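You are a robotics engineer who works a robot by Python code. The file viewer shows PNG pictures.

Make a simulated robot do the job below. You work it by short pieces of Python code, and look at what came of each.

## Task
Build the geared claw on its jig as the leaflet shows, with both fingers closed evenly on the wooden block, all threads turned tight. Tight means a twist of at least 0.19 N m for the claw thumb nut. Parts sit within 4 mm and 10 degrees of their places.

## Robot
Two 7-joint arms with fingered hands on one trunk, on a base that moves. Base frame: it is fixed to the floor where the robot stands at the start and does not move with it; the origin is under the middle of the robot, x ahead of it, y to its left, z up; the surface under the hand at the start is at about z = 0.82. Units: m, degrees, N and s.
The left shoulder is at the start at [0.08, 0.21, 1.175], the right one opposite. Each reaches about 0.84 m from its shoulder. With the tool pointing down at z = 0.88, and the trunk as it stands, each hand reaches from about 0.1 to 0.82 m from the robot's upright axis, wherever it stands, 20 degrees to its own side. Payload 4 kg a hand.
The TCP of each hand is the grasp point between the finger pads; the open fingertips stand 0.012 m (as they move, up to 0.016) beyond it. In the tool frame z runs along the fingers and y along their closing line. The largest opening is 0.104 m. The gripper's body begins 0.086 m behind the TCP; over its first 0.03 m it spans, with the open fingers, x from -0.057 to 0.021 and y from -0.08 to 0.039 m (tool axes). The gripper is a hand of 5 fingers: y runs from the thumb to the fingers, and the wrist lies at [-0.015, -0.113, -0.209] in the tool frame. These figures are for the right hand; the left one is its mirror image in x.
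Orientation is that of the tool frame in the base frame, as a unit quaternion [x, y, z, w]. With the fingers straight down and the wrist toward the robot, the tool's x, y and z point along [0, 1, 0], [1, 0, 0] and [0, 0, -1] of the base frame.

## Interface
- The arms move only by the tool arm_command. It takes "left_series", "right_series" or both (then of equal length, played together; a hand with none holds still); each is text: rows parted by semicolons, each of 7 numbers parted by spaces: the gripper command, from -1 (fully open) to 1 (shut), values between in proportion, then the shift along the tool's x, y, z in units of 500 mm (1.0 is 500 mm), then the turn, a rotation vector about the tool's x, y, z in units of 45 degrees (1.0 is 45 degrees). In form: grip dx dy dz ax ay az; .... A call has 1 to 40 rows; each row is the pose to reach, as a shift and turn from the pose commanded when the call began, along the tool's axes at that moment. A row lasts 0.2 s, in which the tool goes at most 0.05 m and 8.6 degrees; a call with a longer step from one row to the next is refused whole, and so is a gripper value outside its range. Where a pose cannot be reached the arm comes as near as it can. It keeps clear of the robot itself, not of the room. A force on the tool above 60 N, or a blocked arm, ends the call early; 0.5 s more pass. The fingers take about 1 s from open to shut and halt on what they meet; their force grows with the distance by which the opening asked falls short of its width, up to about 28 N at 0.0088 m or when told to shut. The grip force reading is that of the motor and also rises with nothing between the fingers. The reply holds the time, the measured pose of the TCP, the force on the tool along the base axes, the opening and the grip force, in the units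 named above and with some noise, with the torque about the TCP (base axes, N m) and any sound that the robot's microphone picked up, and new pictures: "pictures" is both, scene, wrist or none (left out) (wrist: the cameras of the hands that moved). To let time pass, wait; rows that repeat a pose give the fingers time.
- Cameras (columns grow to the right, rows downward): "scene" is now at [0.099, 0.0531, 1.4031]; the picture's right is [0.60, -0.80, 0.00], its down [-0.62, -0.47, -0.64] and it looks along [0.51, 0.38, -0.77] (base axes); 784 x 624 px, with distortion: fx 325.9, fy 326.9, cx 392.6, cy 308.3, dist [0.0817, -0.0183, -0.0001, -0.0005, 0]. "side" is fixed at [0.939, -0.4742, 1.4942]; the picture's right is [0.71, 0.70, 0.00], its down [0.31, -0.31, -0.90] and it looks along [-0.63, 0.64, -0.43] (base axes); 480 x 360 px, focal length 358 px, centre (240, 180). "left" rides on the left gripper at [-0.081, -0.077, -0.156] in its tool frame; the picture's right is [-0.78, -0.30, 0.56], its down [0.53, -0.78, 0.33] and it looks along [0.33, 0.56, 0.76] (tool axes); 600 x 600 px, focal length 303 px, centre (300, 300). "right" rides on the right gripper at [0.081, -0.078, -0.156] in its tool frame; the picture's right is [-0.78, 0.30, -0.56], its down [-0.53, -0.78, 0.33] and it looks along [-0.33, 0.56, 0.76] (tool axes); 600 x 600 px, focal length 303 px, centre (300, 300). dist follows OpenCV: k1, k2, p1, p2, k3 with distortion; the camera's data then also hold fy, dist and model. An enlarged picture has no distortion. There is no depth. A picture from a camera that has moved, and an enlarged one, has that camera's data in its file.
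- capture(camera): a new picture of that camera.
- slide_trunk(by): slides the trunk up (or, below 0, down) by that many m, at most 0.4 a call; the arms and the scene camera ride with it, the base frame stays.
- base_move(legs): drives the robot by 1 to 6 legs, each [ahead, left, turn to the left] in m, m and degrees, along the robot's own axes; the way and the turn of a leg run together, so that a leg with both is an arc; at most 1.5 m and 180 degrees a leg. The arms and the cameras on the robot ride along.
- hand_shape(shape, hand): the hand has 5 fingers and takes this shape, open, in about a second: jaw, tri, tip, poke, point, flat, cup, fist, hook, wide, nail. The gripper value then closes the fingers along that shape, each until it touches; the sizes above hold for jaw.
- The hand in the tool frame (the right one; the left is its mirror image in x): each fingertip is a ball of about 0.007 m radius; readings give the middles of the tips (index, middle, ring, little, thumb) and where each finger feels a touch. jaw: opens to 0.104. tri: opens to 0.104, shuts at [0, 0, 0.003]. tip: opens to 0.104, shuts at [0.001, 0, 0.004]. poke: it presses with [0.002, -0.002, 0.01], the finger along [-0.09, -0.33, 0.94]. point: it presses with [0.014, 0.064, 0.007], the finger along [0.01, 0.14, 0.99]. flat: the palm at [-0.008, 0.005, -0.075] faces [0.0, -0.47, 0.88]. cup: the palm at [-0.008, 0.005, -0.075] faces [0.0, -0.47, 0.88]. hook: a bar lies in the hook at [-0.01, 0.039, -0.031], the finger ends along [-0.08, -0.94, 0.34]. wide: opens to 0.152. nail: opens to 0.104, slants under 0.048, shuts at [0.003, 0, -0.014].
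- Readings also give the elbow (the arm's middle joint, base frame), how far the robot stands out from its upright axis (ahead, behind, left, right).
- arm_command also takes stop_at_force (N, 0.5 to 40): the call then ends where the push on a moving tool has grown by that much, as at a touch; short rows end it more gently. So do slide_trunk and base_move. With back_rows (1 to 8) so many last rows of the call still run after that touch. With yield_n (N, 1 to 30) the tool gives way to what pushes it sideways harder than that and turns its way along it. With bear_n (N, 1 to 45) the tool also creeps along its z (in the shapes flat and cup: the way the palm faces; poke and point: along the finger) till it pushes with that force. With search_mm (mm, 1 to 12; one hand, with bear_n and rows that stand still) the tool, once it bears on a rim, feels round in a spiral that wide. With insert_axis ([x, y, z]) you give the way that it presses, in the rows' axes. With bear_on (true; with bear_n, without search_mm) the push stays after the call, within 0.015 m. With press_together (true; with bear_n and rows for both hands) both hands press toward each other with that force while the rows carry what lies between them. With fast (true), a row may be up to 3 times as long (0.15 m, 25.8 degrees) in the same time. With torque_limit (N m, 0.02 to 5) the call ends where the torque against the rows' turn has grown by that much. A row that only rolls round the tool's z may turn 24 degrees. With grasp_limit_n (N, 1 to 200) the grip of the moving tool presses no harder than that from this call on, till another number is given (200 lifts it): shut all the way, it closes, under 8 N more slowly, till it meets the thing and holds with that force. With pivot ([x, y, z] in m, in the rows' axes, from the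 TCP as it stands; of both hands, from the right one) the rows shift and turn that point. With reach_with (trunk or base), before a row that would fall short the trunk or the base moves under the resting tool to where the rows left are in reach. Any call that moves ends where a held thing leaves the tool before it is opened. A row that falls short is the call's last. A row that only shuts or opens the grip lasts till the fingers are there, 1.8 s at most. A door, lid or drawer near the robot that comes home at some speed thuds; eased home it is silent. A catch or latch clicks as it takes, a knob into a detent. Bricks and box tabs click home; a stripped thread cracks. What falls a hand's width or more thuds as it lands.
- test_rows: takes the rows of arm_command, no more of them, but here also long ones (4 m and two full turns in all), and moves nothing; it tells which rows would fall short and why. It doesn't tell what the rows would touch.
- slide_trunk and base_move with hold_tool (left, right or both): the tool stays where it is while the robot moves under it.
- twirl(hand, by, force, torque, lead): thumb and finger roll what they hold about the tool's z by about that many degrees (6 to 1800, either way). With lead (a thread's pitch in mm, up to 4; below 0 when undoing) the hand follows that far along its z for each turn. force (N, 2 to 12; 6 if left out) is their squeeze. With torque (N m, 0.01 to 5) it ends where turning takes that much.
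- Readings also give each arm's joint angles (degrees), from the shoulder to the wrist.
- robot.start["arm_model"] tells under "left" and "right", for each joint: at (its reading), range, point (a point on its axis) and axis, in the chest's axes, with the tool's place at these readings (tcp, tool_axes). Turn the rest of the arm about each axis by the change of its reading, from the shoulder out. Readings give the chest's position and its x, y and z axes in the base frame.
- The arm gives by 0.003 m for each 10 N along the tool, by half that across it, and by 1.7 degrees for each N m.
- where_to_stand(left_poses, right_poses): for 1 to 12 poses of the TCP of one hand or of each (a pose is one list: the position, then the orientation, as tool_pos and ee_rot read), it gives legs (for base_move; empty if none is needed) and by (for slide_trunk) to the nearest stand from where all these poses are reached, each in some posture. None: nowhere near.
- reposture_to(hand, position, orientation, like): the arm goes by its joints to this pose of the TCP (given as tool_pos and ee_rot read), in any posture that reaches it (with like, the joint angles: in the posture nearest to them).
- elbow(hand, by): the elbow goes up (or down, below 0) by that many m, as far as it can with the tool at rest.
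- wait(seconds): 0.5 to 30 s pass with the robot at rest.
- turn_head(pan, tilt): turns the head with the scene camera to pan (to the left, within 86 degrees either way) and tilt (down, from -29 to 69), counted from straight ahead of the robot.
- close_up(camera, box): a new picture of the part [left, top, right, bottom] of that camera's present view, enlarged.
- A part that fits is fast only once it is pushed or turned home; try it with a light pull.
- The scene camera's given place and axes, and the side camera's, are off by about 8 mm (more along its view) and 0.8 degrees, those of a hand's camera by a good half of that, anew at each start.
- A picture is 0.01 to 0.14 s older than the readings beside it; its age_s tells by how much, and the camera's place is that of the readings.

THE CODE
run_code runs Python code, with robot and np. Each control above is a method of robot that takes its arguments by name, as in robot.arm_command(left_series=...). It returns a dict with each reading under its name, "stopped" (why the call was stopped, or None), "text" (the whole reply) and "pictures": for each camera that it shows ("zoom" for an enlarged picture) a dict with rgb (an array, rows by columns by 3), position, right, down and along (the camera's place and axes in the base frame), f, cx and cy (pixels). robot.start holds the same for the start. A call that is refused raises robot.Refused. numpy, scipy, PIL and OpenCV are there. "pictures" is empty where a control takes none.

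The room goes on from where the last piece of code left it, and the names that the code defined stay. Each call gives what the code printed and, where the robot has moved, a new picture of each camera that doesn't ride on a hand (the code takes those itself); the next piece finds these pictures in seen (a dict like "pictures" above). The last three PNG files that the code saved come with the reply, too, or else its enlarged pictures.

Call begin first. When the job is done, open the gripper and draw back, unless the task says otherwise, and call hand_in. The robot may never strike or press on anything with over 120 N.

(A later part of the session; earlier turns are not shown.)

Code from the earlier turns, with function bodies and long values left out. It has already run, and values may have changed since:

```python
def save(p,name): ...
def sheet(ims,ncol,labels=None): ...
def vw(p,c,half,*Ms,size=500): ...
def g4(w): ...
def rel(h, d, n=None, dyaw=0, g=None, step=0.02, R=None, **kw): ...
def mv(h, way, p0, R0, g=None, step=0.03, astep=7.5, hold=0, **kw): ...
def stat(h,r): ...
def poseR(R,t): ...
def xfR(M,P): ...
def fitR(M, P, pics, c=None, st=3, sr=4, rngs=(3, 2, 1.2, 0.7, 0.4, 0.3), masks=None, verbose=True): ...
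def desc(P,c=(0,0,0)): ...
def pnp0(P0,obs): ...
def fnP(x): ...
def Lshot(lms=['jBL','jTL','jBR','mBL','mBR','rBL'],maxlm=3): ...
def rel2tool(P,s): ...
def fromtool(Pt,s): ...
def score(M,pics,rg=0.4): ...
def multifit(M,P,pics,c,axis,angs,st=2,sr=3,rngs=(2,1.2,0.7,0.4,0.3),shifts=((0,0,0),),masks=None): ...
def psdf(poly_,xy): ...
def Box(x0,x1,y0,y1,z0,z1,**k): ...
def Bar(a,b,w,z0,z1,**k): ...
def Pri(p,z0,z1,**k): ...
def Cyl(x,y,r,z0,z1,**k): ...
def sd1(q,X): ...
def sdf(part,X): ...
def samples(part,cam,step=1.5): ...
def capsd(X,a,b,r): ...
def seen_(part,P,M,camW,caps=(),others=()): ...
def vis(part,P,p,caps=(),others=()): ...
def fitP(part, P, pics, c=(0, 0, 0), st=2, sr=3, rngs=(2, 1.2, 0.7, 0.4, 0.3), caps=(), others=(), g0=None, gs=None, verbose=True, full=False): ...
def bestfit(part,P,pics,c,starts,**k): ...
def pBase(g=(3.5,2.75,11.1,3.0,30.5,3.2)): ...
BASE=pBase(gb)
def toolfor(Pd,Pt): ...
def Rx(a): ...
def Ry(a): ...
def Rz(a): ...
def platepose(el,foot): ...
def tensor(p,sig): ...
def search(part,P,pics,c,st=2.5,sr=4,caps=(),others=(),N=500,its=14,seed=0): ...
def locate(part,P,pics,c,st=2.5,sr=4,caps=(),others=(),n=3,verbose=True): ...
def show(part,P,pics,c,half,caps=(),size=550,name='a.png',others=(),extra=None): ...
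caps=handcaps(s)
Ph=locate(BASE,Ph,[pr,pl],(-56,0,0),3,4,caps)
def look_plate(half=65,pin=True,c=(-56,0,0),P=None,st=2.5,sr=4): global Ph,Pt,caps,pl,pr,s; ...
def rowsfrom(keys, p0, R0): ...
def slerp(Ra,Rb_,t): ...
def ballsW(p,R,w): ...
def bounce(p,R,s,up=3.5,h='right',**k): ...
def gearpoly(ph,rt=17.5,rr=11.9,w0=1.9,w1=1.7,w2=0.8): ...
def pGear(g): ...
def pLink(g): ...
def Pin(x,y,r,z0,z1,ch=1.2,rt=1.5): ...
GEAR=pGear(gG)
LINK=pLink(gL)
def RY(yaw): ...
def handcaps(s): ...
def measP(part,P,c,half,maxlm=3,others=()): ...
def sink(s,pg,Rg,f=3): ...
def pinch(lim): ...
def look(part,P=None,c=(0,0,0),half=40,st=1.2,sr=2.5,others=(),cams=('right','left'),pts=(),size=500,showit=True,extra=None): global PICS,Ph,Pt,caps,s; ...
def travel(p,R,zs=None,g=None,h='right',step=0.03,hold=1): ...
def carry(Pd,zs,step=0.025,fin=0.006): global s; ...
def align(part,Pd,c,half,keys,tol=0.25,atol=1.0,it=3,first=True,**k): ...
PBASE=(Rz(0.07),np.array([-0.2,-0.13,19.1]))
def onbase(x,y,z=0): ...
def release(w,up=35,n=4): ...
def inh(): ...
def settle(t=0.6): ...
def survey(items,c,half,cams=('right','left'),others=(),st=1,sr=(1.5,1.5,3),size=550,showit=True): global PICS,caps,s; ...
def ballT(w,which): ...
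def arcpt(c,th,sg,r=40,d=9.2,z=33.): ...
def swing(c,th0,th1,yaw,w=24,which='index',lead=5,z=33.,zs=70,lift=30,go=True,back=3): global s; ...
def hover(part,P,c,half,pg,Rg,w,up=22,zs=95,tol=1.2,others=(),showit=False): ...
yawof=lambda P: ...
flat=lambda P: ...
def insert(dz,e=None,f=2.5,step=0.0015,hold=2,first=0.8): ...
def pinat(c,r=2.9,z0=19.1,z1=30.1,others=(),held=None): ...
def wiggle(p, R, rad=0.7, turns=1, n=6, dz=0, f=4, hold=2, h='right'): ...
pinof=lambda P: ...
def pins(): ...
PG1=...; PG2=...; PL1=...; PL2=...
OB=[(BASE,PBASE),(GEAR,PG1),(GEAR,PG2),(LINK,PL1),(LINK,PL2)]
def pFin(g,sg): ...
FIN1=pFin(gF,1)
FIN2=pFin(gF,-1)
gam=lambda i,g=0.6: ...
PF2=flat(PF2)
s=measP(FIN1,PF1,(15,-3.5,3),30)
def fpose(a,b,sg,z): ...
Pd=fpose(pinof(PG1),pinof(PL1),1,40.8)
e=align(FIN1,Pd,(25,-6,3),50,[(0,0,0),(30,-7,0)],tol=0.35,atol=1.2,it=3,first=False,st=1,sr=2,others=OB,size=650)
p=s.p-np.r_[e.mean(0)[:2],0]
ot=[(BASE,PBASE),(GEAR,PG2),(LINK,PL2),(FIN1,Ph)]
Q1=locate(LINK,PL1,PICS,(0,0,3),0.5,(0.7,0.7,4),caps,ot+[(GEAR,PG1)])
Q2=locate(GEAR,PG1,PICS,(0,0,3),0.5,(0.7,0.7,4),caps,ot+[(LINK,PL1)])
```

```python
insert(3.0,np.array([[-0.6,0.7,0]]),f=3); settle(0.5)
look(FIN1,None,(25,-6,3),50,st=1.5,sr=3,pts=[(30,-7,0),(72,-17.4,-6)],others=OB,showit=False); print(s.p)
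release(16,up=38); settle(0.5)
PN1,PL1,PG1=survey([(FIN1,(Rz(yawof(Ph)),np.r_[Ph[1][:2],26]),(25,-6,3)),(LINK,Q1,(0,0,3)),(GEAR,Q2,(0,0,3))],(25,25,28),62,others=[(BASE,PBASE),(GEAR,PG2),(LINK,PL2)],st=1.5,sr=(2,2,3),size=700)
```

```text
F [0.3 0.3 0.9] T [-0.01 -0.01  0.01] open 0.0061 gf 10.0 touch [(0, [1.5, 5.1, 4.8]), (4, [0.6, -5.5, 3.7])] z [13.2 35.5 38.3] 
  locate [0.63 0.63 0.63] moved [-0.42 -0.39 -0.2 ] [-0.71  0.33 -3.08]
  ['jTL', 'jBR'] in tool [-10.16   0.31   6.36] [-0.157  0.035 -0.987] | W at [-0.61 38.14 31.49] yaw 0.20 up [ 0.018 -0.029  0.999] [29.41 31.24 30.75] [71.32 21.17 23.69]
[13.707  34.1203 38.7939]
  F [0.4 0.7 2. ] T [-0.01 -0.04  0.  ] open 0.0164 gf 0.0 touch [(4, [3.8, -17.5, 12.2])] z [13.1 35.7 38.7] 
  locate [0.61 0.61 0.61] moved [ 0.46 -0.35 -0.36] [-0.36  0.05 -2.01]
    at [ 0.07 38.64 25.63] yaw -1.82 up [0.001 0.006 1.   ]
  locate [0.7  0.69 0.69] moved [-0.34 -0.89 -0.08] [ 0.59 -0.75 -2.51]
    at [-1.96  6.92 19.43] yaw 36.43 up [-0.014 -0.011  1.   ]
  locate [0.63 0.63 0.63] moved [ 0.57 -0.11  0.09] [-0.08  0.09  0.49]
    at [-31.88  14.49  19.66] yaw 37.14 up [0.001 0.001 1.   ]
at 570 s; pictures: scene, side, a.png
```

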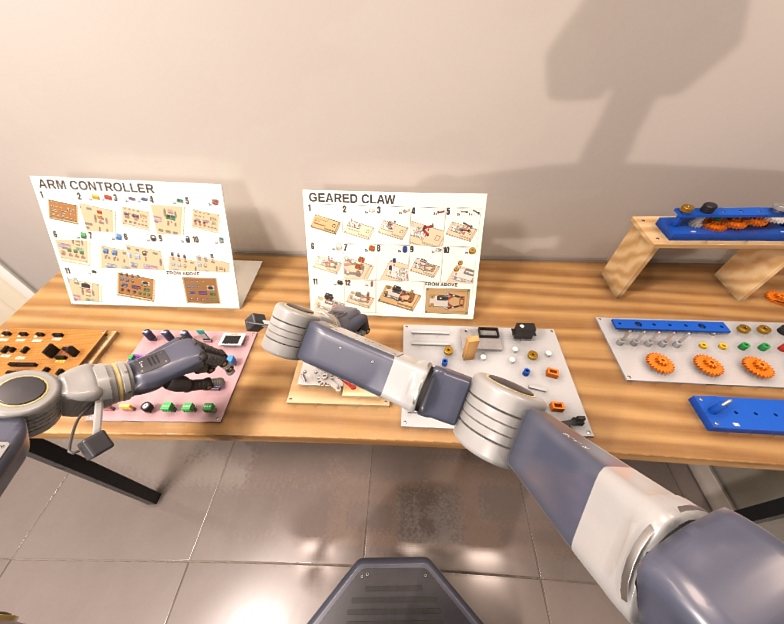

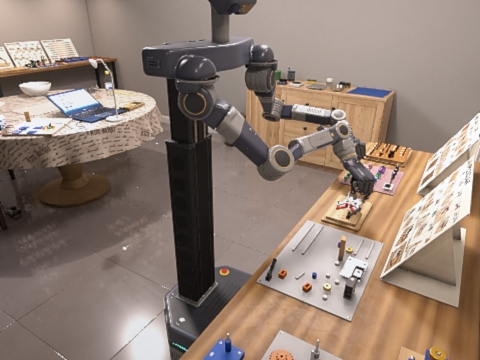

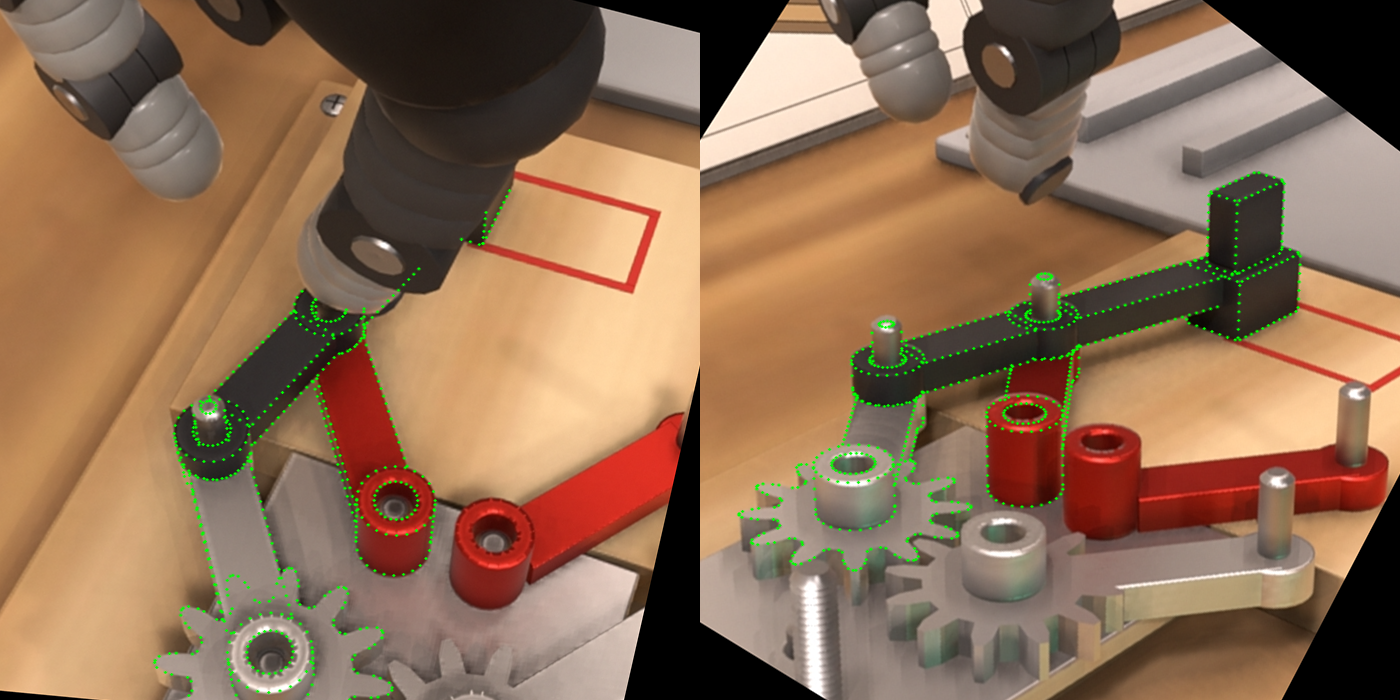

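```python
travel([45,5,80],RY(10),zs=80); settle(0.6)
PL1,PL2,PG1,PG2,PN1=survey([(LINK,PL1,(10,0,3)),(LINK,PL2,(10,0,3)),(GEAR,PG1,(10,0,3)),(GEAR,PG2,(10,0,3)),(FIN1,PN1,(25,-6,3))],(5,0,25),65,others=[(BASE,PBASE)],st=1,sr=(1,1,3),size=700)
pins()
OB=[(BASE,PBASE),(GEAR,PG1),(GEAR,PG2),(LINK,PL1),(LINK,PL2),(FIN1,PN1)]
print(desc(fitP(BASE,PBASE,PICS,(-40,0,0),1,0.5,caps=caps,others=OB[1:])))
```

```text
right t=571 W [43.7  3.1 78.3] yaw 10.3 z [ 0.003  0.003 -1.   ] F [ 0.3  1.2 -0.3] T [ 0.02 -0.    0.01] open 0.0139 gf 0.0 | stop: None
  locate [0.64 0.64 0.64] moved [-0.08 -0.2   0.14] [-0.53 -0.28 -0.22]
    at [-2.05  6.72 19.58] yaw 36.22 up [-0.019 -0.002  1.   ]
  locate [0.73 0.73 0.73] moved [-0.29 -0.29 -0.02] [-0.12  0.08  0.84]
    at [-2.07 -8.81 19.58] yaw -36.72 up [-0.005 -0.003  1.   ]
  locate [0.71 0.71 0.71] moved [ 0.08 -0.04 -0.03] [-0.15 -0.07 -0.06]
    at [-31.8   14.46  19.63] yaw 37.08 up [0.    0.004 1.   ]
  locate [0.62 0.62 0.62] moved [-0.42 -0.45 -0.01] [ 0.08 -0.06 -0.37]
    at [-32.24 -15.74  19.66] yaw -37.38 up [-0.002 -0.001  1.   ]
  locate [0.58 0.58 0.58] moved [-0.05 -0.11  0.08] [ 0.37 -0.02  0.13]
    at [ 0.01 38.5  25.74] yaw -1.69 up [ 0.001 -0.     1.   ]
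[ 0.11 38.58 19.54] [30.21 30.35 20.25] dist 31.20 dir -15.28
[ -0.45 -40.03  19.7 ] [ 29.99 -32.73  19.66] dist 31.30 dir 13.47
  fitP [-0.18 -0.23 -0.1  -0.2   0.18 -0.67]  score [0.23 0.53] [388, 310]
at [-0.38 -0.83 18.87] yaw -0.60 up [0.003 0.003 1.   ]
at 572 s; pictures: scene, side, a.png
```

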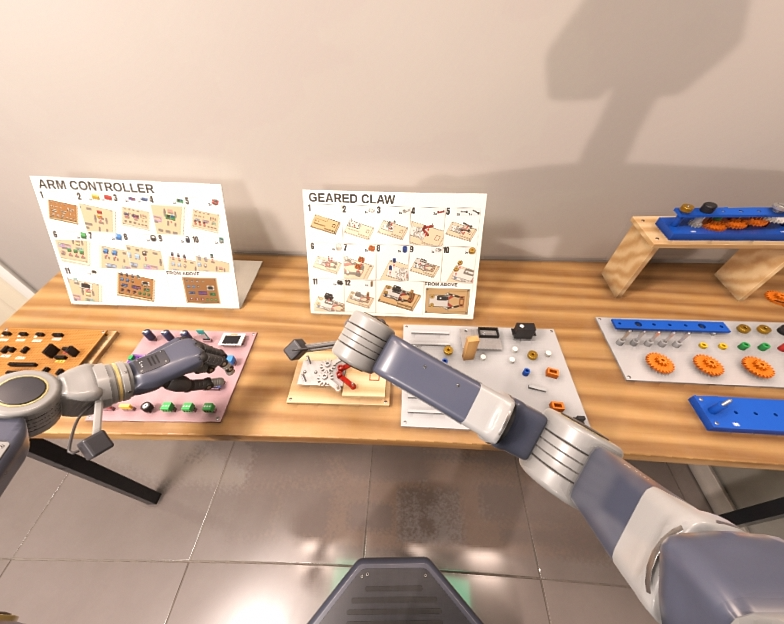

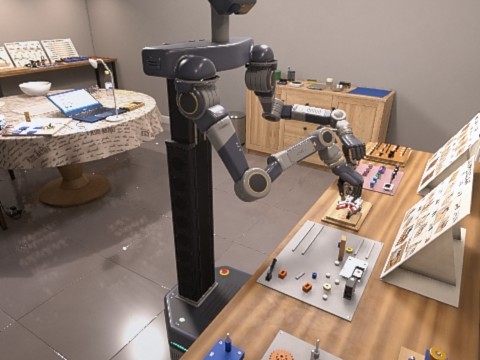

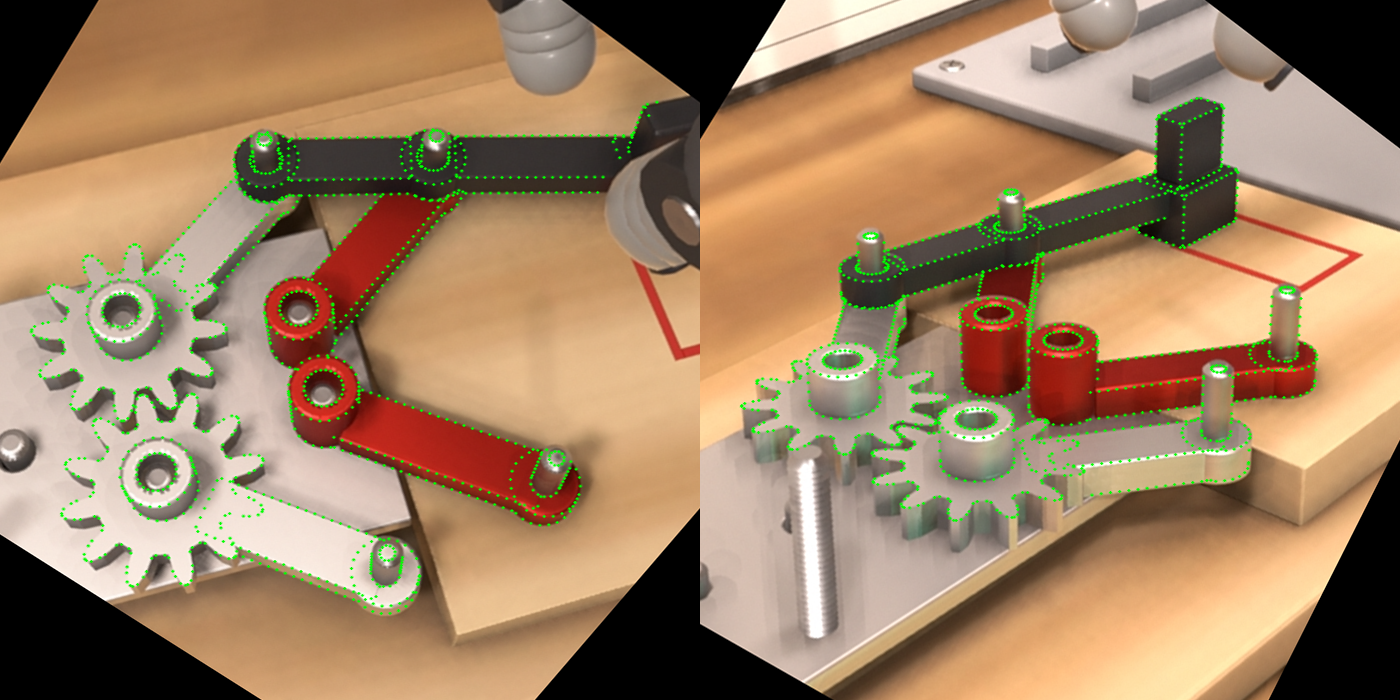

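```python
PBASE=(Rz(-0.6),np.array([-0.38,-0.83,19.1])); OB[0]=(BASE,PBASE)
gp=PF2[0]@np.array([15.5,3.6,0])+PF2[1]; pg=np.array([gp[0],gp[1],17.6]); Rg=RY(13.2)
s=hover(FIN2,PF2,(20,4,3),40,pg,Rg,21,up=24,zs=90,showit=False); print(s.score); assert s.score>0.4
sink(s,pg,Rg); settle(0.5)
s=measP(FIN2,PF2,(15,3.5,3),30); print(s.p,pg)
assert abs(s.p[2]-pg[2])<1.0
pinch(10)
r=rel('right',[0,0,12],step=0.003,hold=1); stat('right',r); settle(0.5)
look(FIN2,(Ry(5)@PF2[0],PF2[1]+[0,0,13.5]),(25,6,3),50,st=2,sr=4,pts=[(30,7,0),(72,17.4,-6)],cams=('right','left')); print(inh())
```

```text
right t=578 W [422.2 -95.   40.4] yaw 13.1 z [-0.    -0.003 -1.   ] F [-0.5  0.1  0.4] T [-0.02  0.    0.02] open 0.0175 gf 0.0 | stop: None
  measP [] part seen off by [0.07 0.69 0.02] score 0.68
  hover err [-0.83  0.79  0.86] [ 0.14 -0.1   0.11]
0.682755915102955
  F [0.2 0.2 0.1] T [0.   0.01 0.  ] open 0.0175 gf 0.0 touch [] z [420.9 -93.7  17.4] 
  measP [] part seen off by [ 0.25 -0.06  0.15] score 0.74
[420.3793 -94.0989  17.9444] [421.3644 -93.8341  17.6   ]
  F [-0.   0.2  0. ] T [ 0.03  0.02 -0.02] open 0.0038 gf 9.8 touch [(0, [1.5, 4.8, 3.8]), (4, [1.1, -4.9, 2.3])] z [421.1 -93.6  17.5] 
  F [ 0.2 -0.1 -1.4] T [-0.01  0.02  0.  ] open 0.0035 gf 9.8 touch [(0, [1.9, 3.8, 4.1]), (4, [0.3, -4.2, 2.1])] z [421.  -93.8  30.9] 
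  locate [0.43 0.43 0.19] moved [-2.57  0.49 -3.26] [-1.    9.36  8.3 ]
  [] in tool [-8.97  1.67  8.88] [-0.246 -0.009 -0.969] | W at [ 404.65 -100.51   24.27] yaw 8.38 up [0.245 0.041 0.969] [432.36 -89.36  16.77] [469.61 -73.39   0.46]
yaw in tool -175.15
at 586 s; pictures: scene, side, a.png
```

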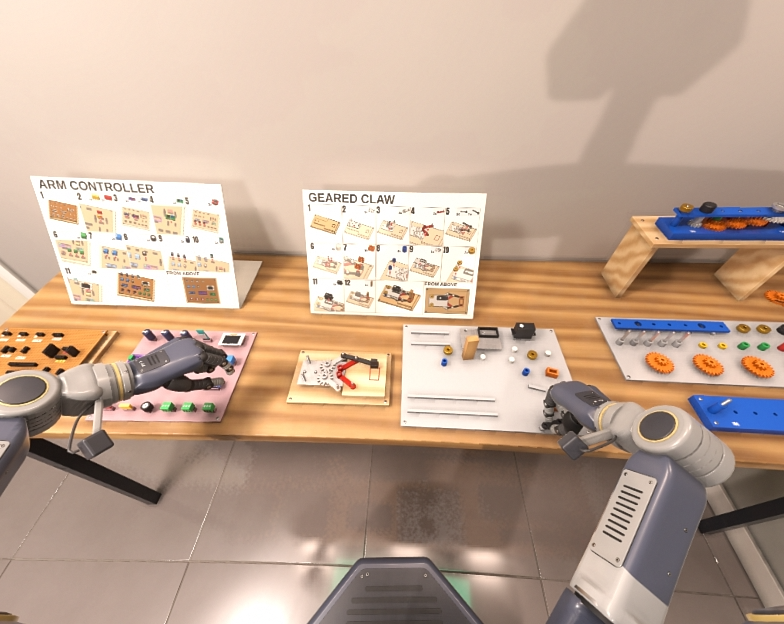

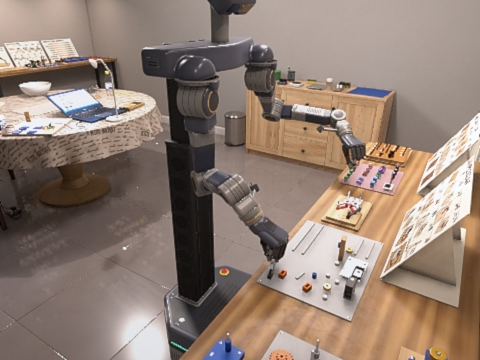

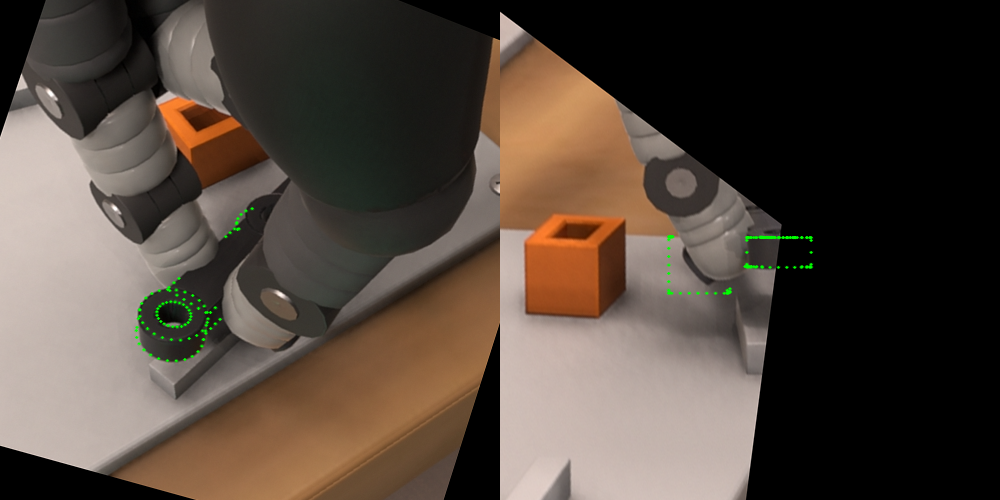

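```python
look(FIN2,(Ry(6)@PF2[0],PF2[1]+[0,0,14.3]),(15,3.5,3),40,st=0.8,sr=2,pts=[(30,7,0),(72,17.4,-6)],cams=('right',),size=600); print(inh())
z=robot.close_up(camera='side',box=[240,235,310,290])['pictures']['zoom']; save(z,'b.png')
```

```text
locate [0.7  0.7  0.23] moved [-0.66 -1.11 -0.82] [-4.44 -1.85  5.04]
  [] in tool [-0.21 -0.49  5.04] [-0.084  0.074 -0.994] | W at [ 405.63 -100.02   23.2 ] yaw 4.75 up [0.069 0.085 0.994] [434.83 -90.59  20.37] [475.23 -77.31  10.41]
yaw in tool -171.59
at 586 s; pictures: a.png, b.png
```

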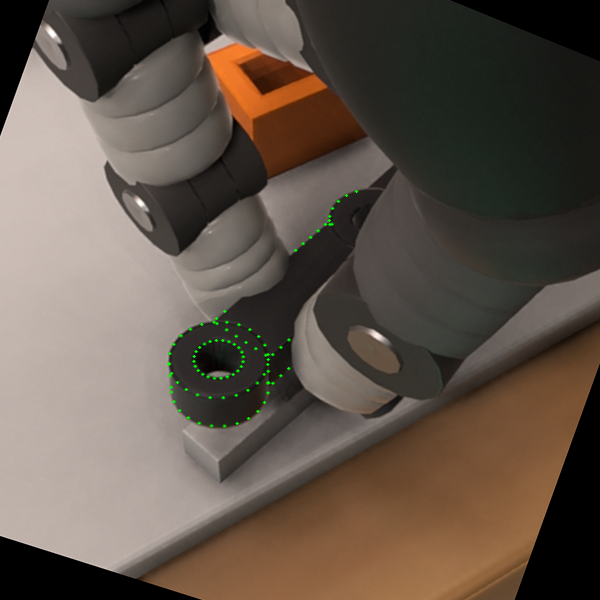

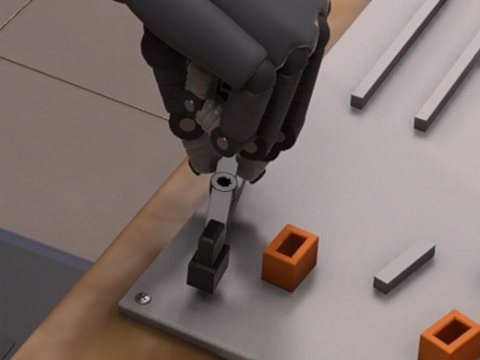

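```python
Pd=fpose(pinof(PG2),pinof(PL2),-1,47); print(desc(Pd))
r=carry(Pd,75,step=0.025); settle(0.6)
look(FIN2,None,(25,6,3),52,st=2,sr=5,pts=[(30,7,0),(72,17.4,-6)],others=OB,size=650); print(inh())
```

```text
at [ -0.21 -39.97  47.  ] yaw 0.34 up [0. 0. 1.]
  F [0.  0.2 0.4] T [-0.   -0.02  0.  ] open 0.0035 gf 9.5 touch [(0, [1.8, 3.0, 3.9]), (4, [2.0, -5.3, 2.3])] z [ 14.8 -34.2  70.7] 
  F [ 0.2 -0.7  0.1] T [-0.03  0.01 -0.03] open 0.0035 gf 10.2 touch [(0, [1.3, 3.7, 4.1]), (4, [2.1, -5.5, 2.9])] z [ 13.3 -33.9  53.1] 
  locate [0.64 0.59 0.58] moved [-0.81 -1.82  0.02] [ 0.29  2.74 -5.06]
  ['jBL', 'jTL', 'mBL'] in tool [-9.35 -1.14  5.74] [-0.129  0.06  -0.99 ] | W at [ -0.93 -39.15  45.47] yaw -4.30 up [ 0.04  -0.008  0.999] [ 29.49 -34.41  44.29] [ 71.88 -27.15  36.66]
yaw in tool -166.28
at 592 s; pictures: scene, side, a.png
```

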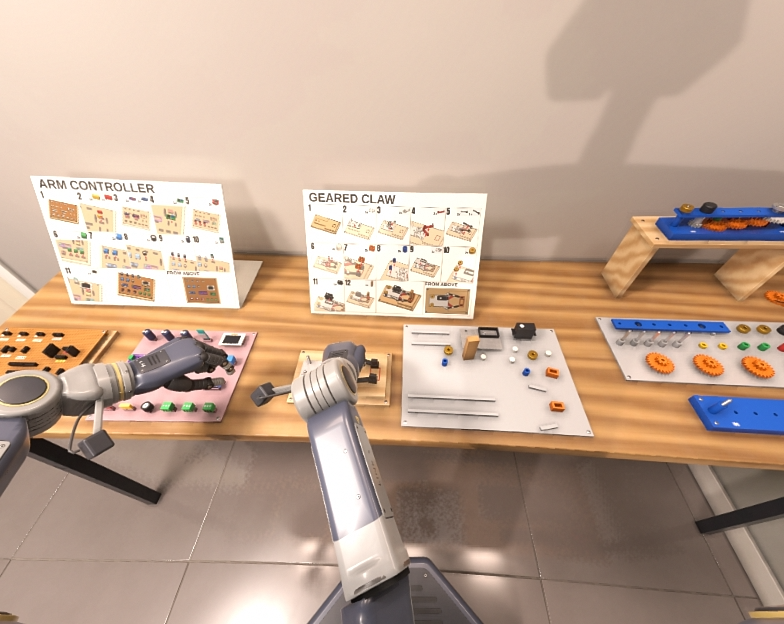

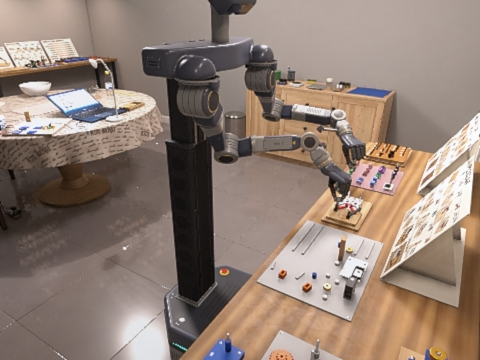

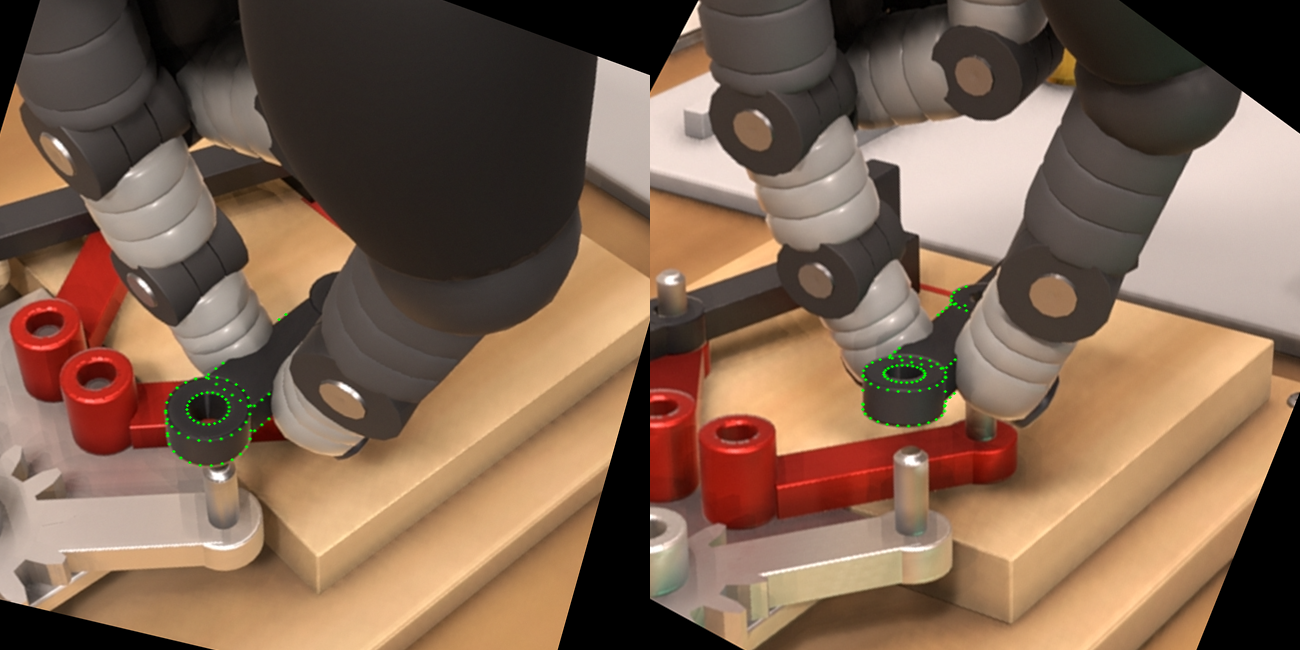

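```python
Pd=fpose(pinof(PG2),pinof(PL2),-1,41.0)
e=align(FIN2,Pd,(35,8,3),55,[(0,0,0),(30,7,0)],tol=0.4,atol=1.2,it=2,first=False,st=1,sr=3,others=OB,size=560,cams=('right','left','scene')); print(inh(),s.p)
```

```text
align err [[-0.72, 0.82, 4.47], [-0.26, -1.62, 3.29]] [-0.35 -2.29  4.65]
  locate [0.56 0.56 0.35] moved [-0.07  1.9   0.44] [-0.98  0.08  5.4 ]
  ['jBL', 'jTL', 'mBL'] in tool [-19.88   0.32   6.75] [-0.134  0.076 -0.988] | W at [  0.47 -41.57  41.96] yaw 5.66 up [0.002 0.02  1.   ]
  align err [[0.69, -1.6, 0.96], [-0.11, 1.14, 0.71]] [ 1.15 -0.15 -5.32]
  locate [0.56 0.56 0.56] moved [-0.14 -0.7  -0.39] [ 0.19  0.41 -1.96]
  ['jBL', 'jTL', 'mBL'] in tool [-19.6   -0.38   7.05] [-0.14   0.072 -0.988] | W at [ -0.48 -39.61  40.96] yaw -1.69 up [ 0.009 -0.006  1.   ]
  align err [[-0.27, 0.35, -0.04], [-0.04, -0.71, -0.28]] [-0.32 -0.54  2.03]
yaw in tool -169.68 [ 14.6215 -35.6566  48.0892]
at 594 s; pictures: scene, side, a.png
```

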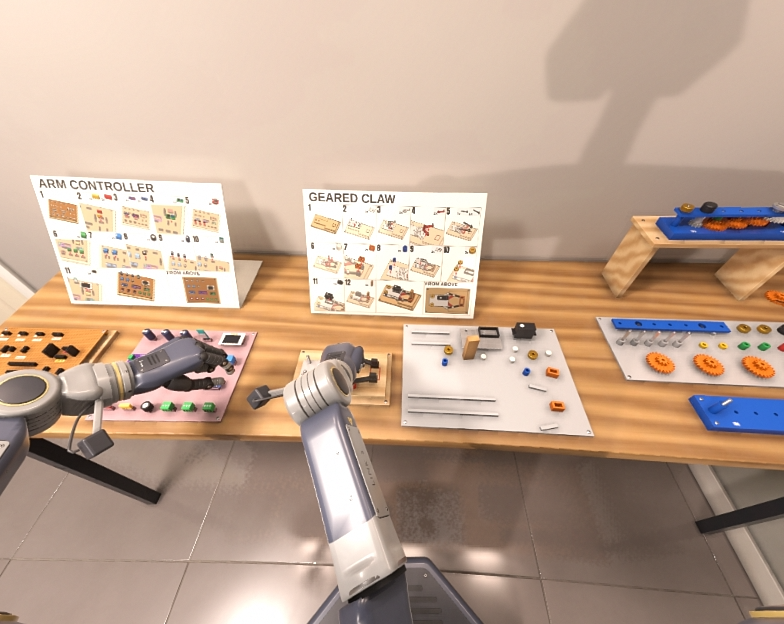

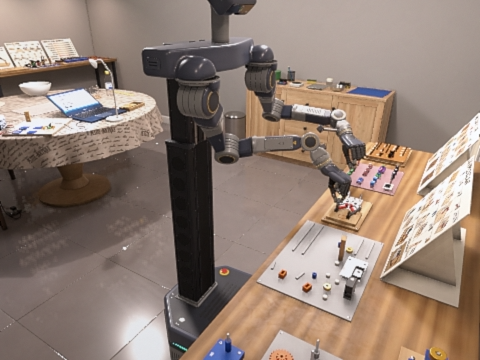

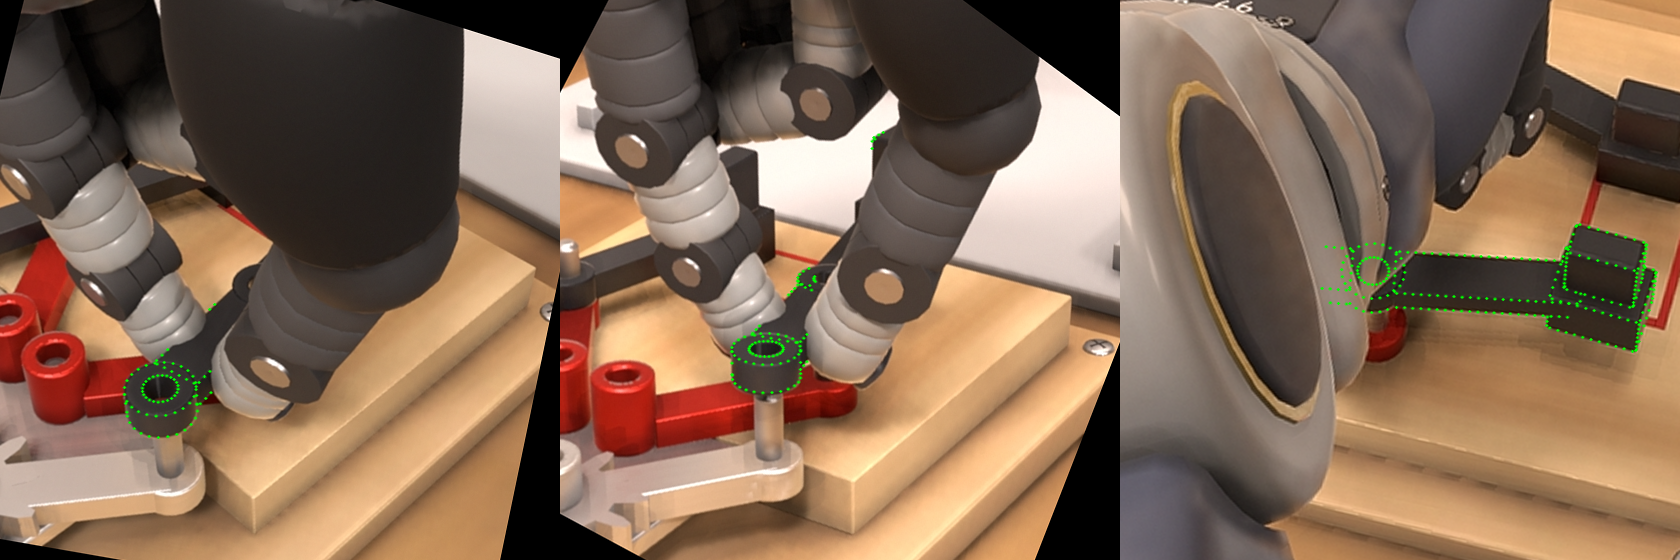

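```python
p=s.p-np.r_[e.mean(0)[:2],0]; p[2]-=41.0-35.8
wiggle(p,s.Rt,0.55,1,dz=1.0,f=3); settle(0.5)
look(FIN2,None,(35,8,3),55,st=2,sr=4,pts=[(30,7,0),(72,17.4,-6)],others=OB,size=560,cams=('right','left','scene')); print(inh(),s.p)
ot=[(BASE,PBASE),(GEAR,PG1),(LINK,PL1),(FIN2,Ph)]
Q1=locate(LINK,PL2,PICS[:2],(0,0,3),0.5,(0.7,0.7,4),caps,ot+[(GEAR,PG2)]); Q2=locate(GEAR,PG2,PICS[:2],(0,0,3),0.5,(0.7,0.7,4),caps,ot+[(LINK,PL2)])
print(desc(Q1),pinof(Q1),desc(Q2),pinof(Q2))
```

```text
F [-0.   0.3 -0.2] T [-0.01 -0.02  0.03] open 0.0018 gf 9.5 touch [(0, [0.1, 4.0, 3.8]), (4, [2.3, -4.5, 3.0])] z [ 15.3 -34.9  41.7] 
  locate [0.56 0.56 0.4 ] moved [ 0.14 -0.96 -1.54] [-2.26  3.41 -2.78]
  ['jBL', 'jTL', 'mBL'] in tool [-19.4   -1.47   8.49] [-0.204  0.1   -0.974] | W at [ -0.6  -38.93  35.43] yaw -4.50 up [0.07  0.032 0.997] [ 29.77 -34.31  33.15] [ 71.92 -27.42  23.95]
yaw in tool -166.44 [ 14.757  -35.6552  41.7328]
  locate [0.72 0.72 0.71] moved [ 0.37 -0.55  0.07] [-0.3  -0.75 -2.6 ]
  locate [0.43 0.43 0.43] moved [-0.46  0.18  0.08] [-0.04 -0.04  1.13]
at [-1.67 -9.38 19.65] yaw -39.33 up [-0.018  0.003  1.   ] [ 29.2682 -34.7337  20.2704] at [-32.7  -15.57  19.74] yaw -36.24 up [-0.003 -0.     1.   ] [ -0.4357 -39.2153  19.8242]
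at 598 s; pictures: scene, side, a.png
```

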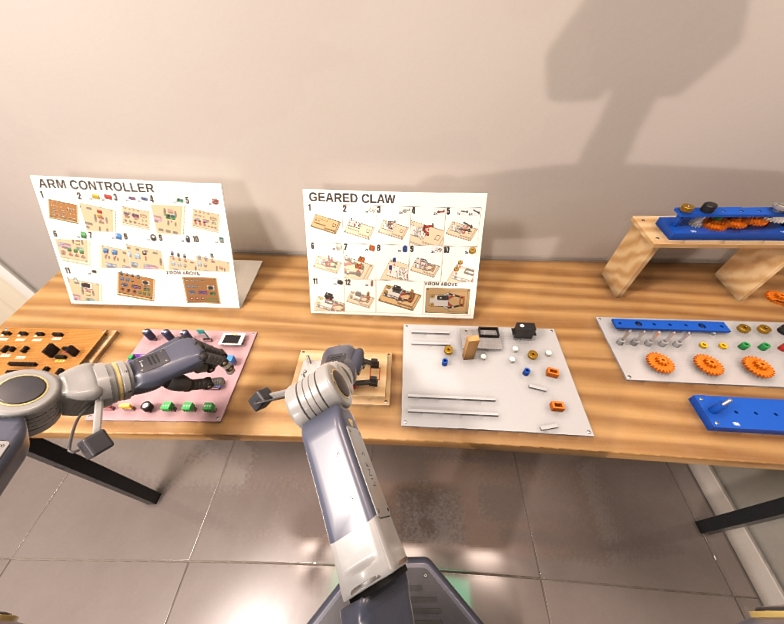

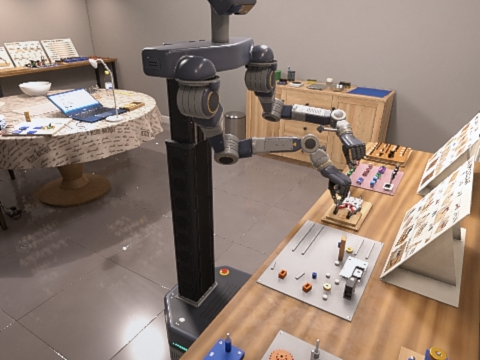

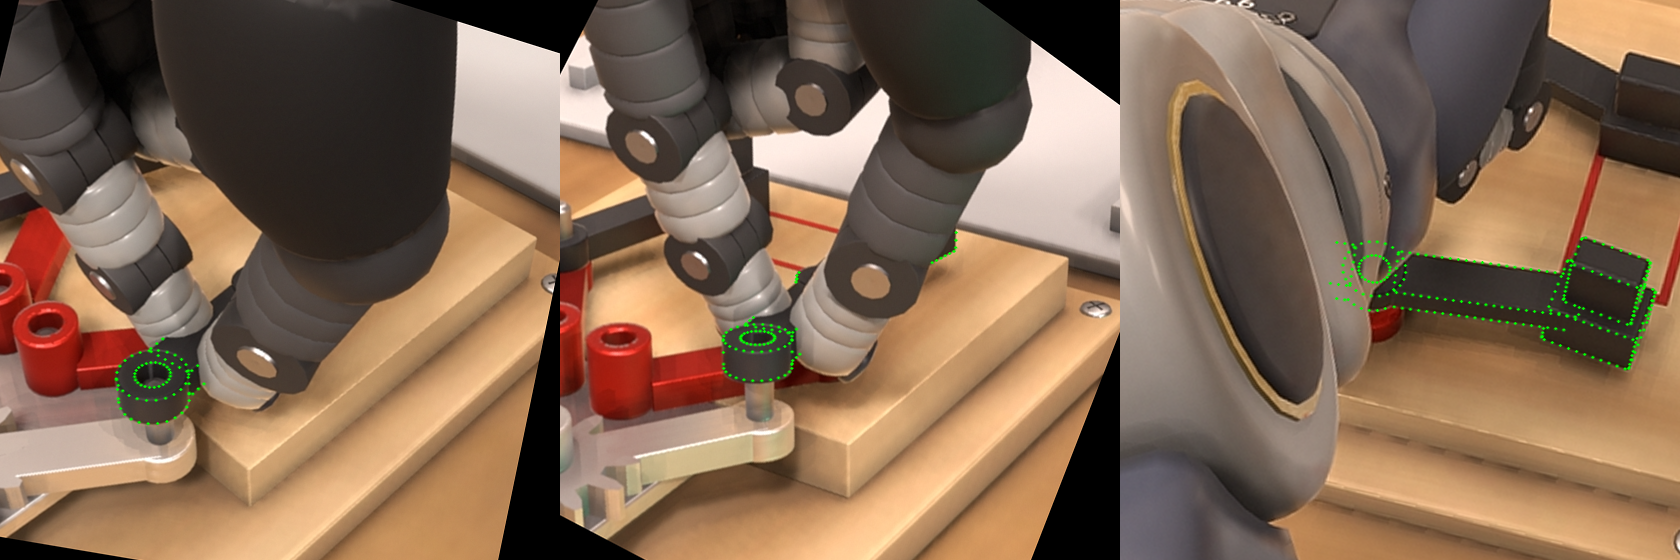

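```python
R=Rz(3.5)@s.Rt; p=s.p+[0,0.2,-2.8]
r=mv('right',[(s.p+[0,0.2,-0.6],R),(p,R)],s.p,s.Rt,step=0.0012,astep=2,hold=2,stop_at_force=3); stat('right',r); settle(0.5)
look(FIN2,None,(35,8,3),55,st=2,sr=4,pts=[(30,7,0),(72,17.4,-6)],others=OB,size=560,cams=('right','left','scene')); print(inh(),s.p)
```

```text
F [-0.5 -0.  -0.2] T [0.04 0.01 0.01] open 0.0018 gf 10.2 touch [(0, [3.5, 2.7, 3.3]), (4, [1.7, -5.4, 2.8])] z [ 15.  -34.3  39.5] 
  locate [0.58 0.58 0.57] moved [-0.85  0.73 -0.32] [-1.16  0.74  3.17]
  ['jBL', 'jBR', 'jTL'] in tool [-18.68  -0.61   8.79] [-0.218  0.121 -0.968] | W at [ -0.5  -40.87  33.42] yaw 1.82 up [0.075 0.061 0.995] [ 29.15 -32.93  30.69] [ 70.17 -21.59  20.86]
yaw in tool -169.48 [ 15.0226 -35.501   39.4666]
at 600 s; pictures: scene, side, a.png
```

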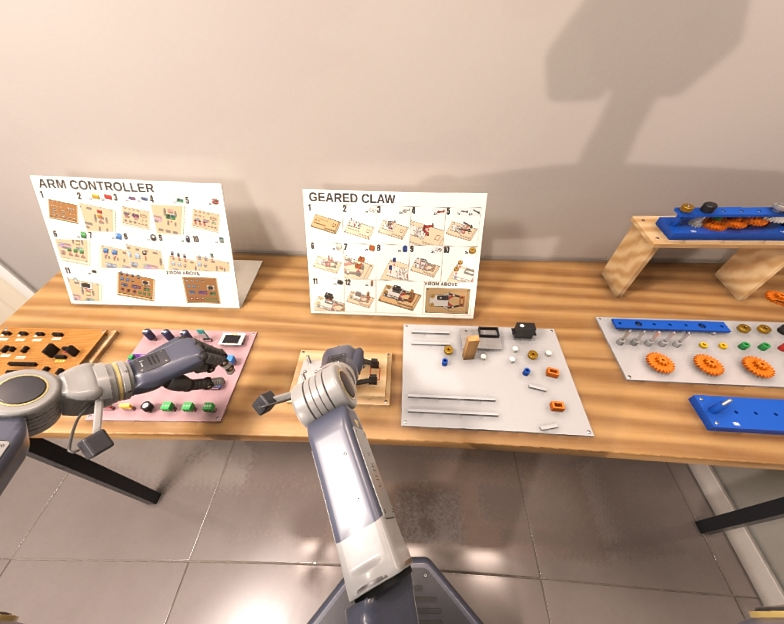

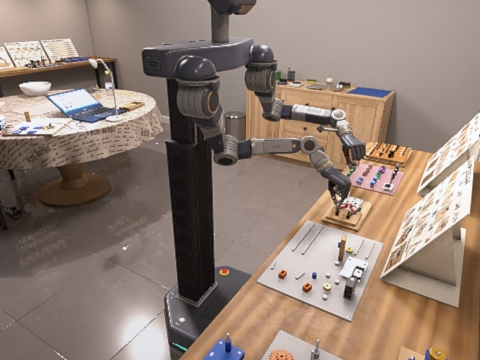

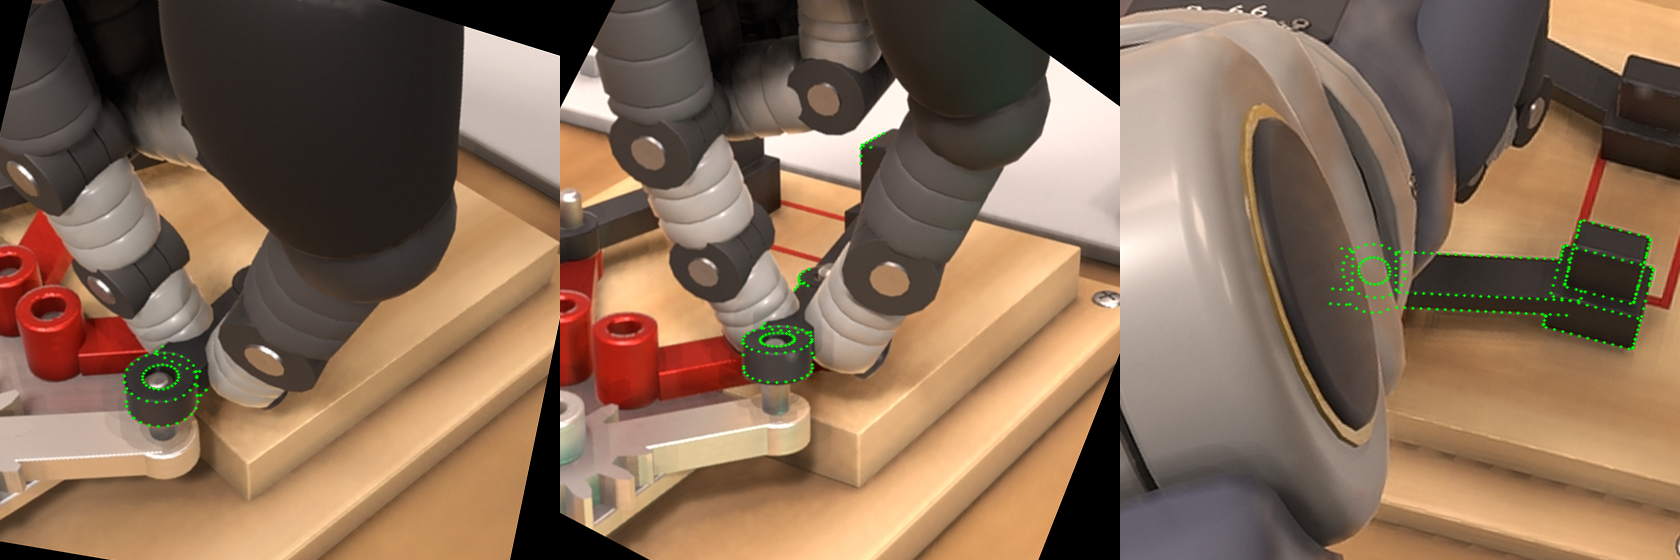

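```python
release(15,up=38); travel([45,5,80],RY(10),zs=78); settle(0.6)
PN2,PL2,PG2,PN1,PL1,PG1=survey([(FIN2,(Rz(1),np.r_[-0.4,-40.3,26]),(25,6,3)),(LINK,PL2,(0,0,3)),(GEAR,PG2,(0,0,3)),(FIN1,PN1,(25,-6,3)),(LINK,PL1,(0,0,3)),(GEAR,PG1,(0,0,3))],(20,-2,28),70,others=[(BASE,PBASE)],st=1.5,sr=(2,2,3),size=750)
pins()
```

```text
F [-0.   0.1 -0.1] T [ 0.01 -0.01 -0.02] open 0.0157 gf 0.1 touch [] z [ 14.9 -34.4  39.6] 
right t=605 W [44.5  5.4 79.9] yaw 10.2 z [-0.004  0.004 -1.   ] F [0.1 0.6 0.2] T [-0.05 -0.03 -0.03] open 0.0157 gf 0.0 | stop: None
  locate [0.57 0.57 0.57] moved [-0.28 -0.09 -0.34] [-0.03 -0.04  0.13]
    at [ -0.66 -40.44  25.64] yaw 1.13 up [-0.001  0.     1.   ]
  locate [0.69 0.69 0.69] moved [-0.3  -0.03 -0.03] [-0.05 -0.09 -0.45]
    at [-2.37 -8.85 19.55] yaw -37.17 up [-0.007 -0.002  1.   ]
  locate [0.62 0.62 0.62] moved [ 0.06  0.04 -0.07] [ 0.27  0.26 -0.35]
    at [-32.19 -15.69  19.59] yaw -37.73 up [ 0.003 -0.005  1.   ]
  locate [0.56 0.56 0.56] moved [ 0.05 -0.08 -0.04] [-0.03  0.05  0.28]
    at [ 0.02 38.29 25.72] yaw -1.41 up [0.002 0.    1.   ]
  locate [0.64 0.64 0.62] moved [ 0.03  0.09 -0.12] [-0.07  0.84  0.07]
    at [-2.07  6.8  19.46] yaw 36.29 up [-0.005 -0.001  1.   ]
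  locate [0.68 0.68 0.68] moved [-0.25  0.17 -0.02] [ 0.01 -0.02 -1.15]
    at [-32.05  14.63  19.61] yaw 35.93 up [-0.     0.003  1.   ]
[ 0.34 38.1  19.54] [30.17 30.47 19.63] dist 30.79 dir -14.33
[ -0.56 -40.17  19.38] [ 29.5  -33.02  19.7 ] dist 30.89 dir 13.38
at 605 s; pictures: scene, side, a.png
```

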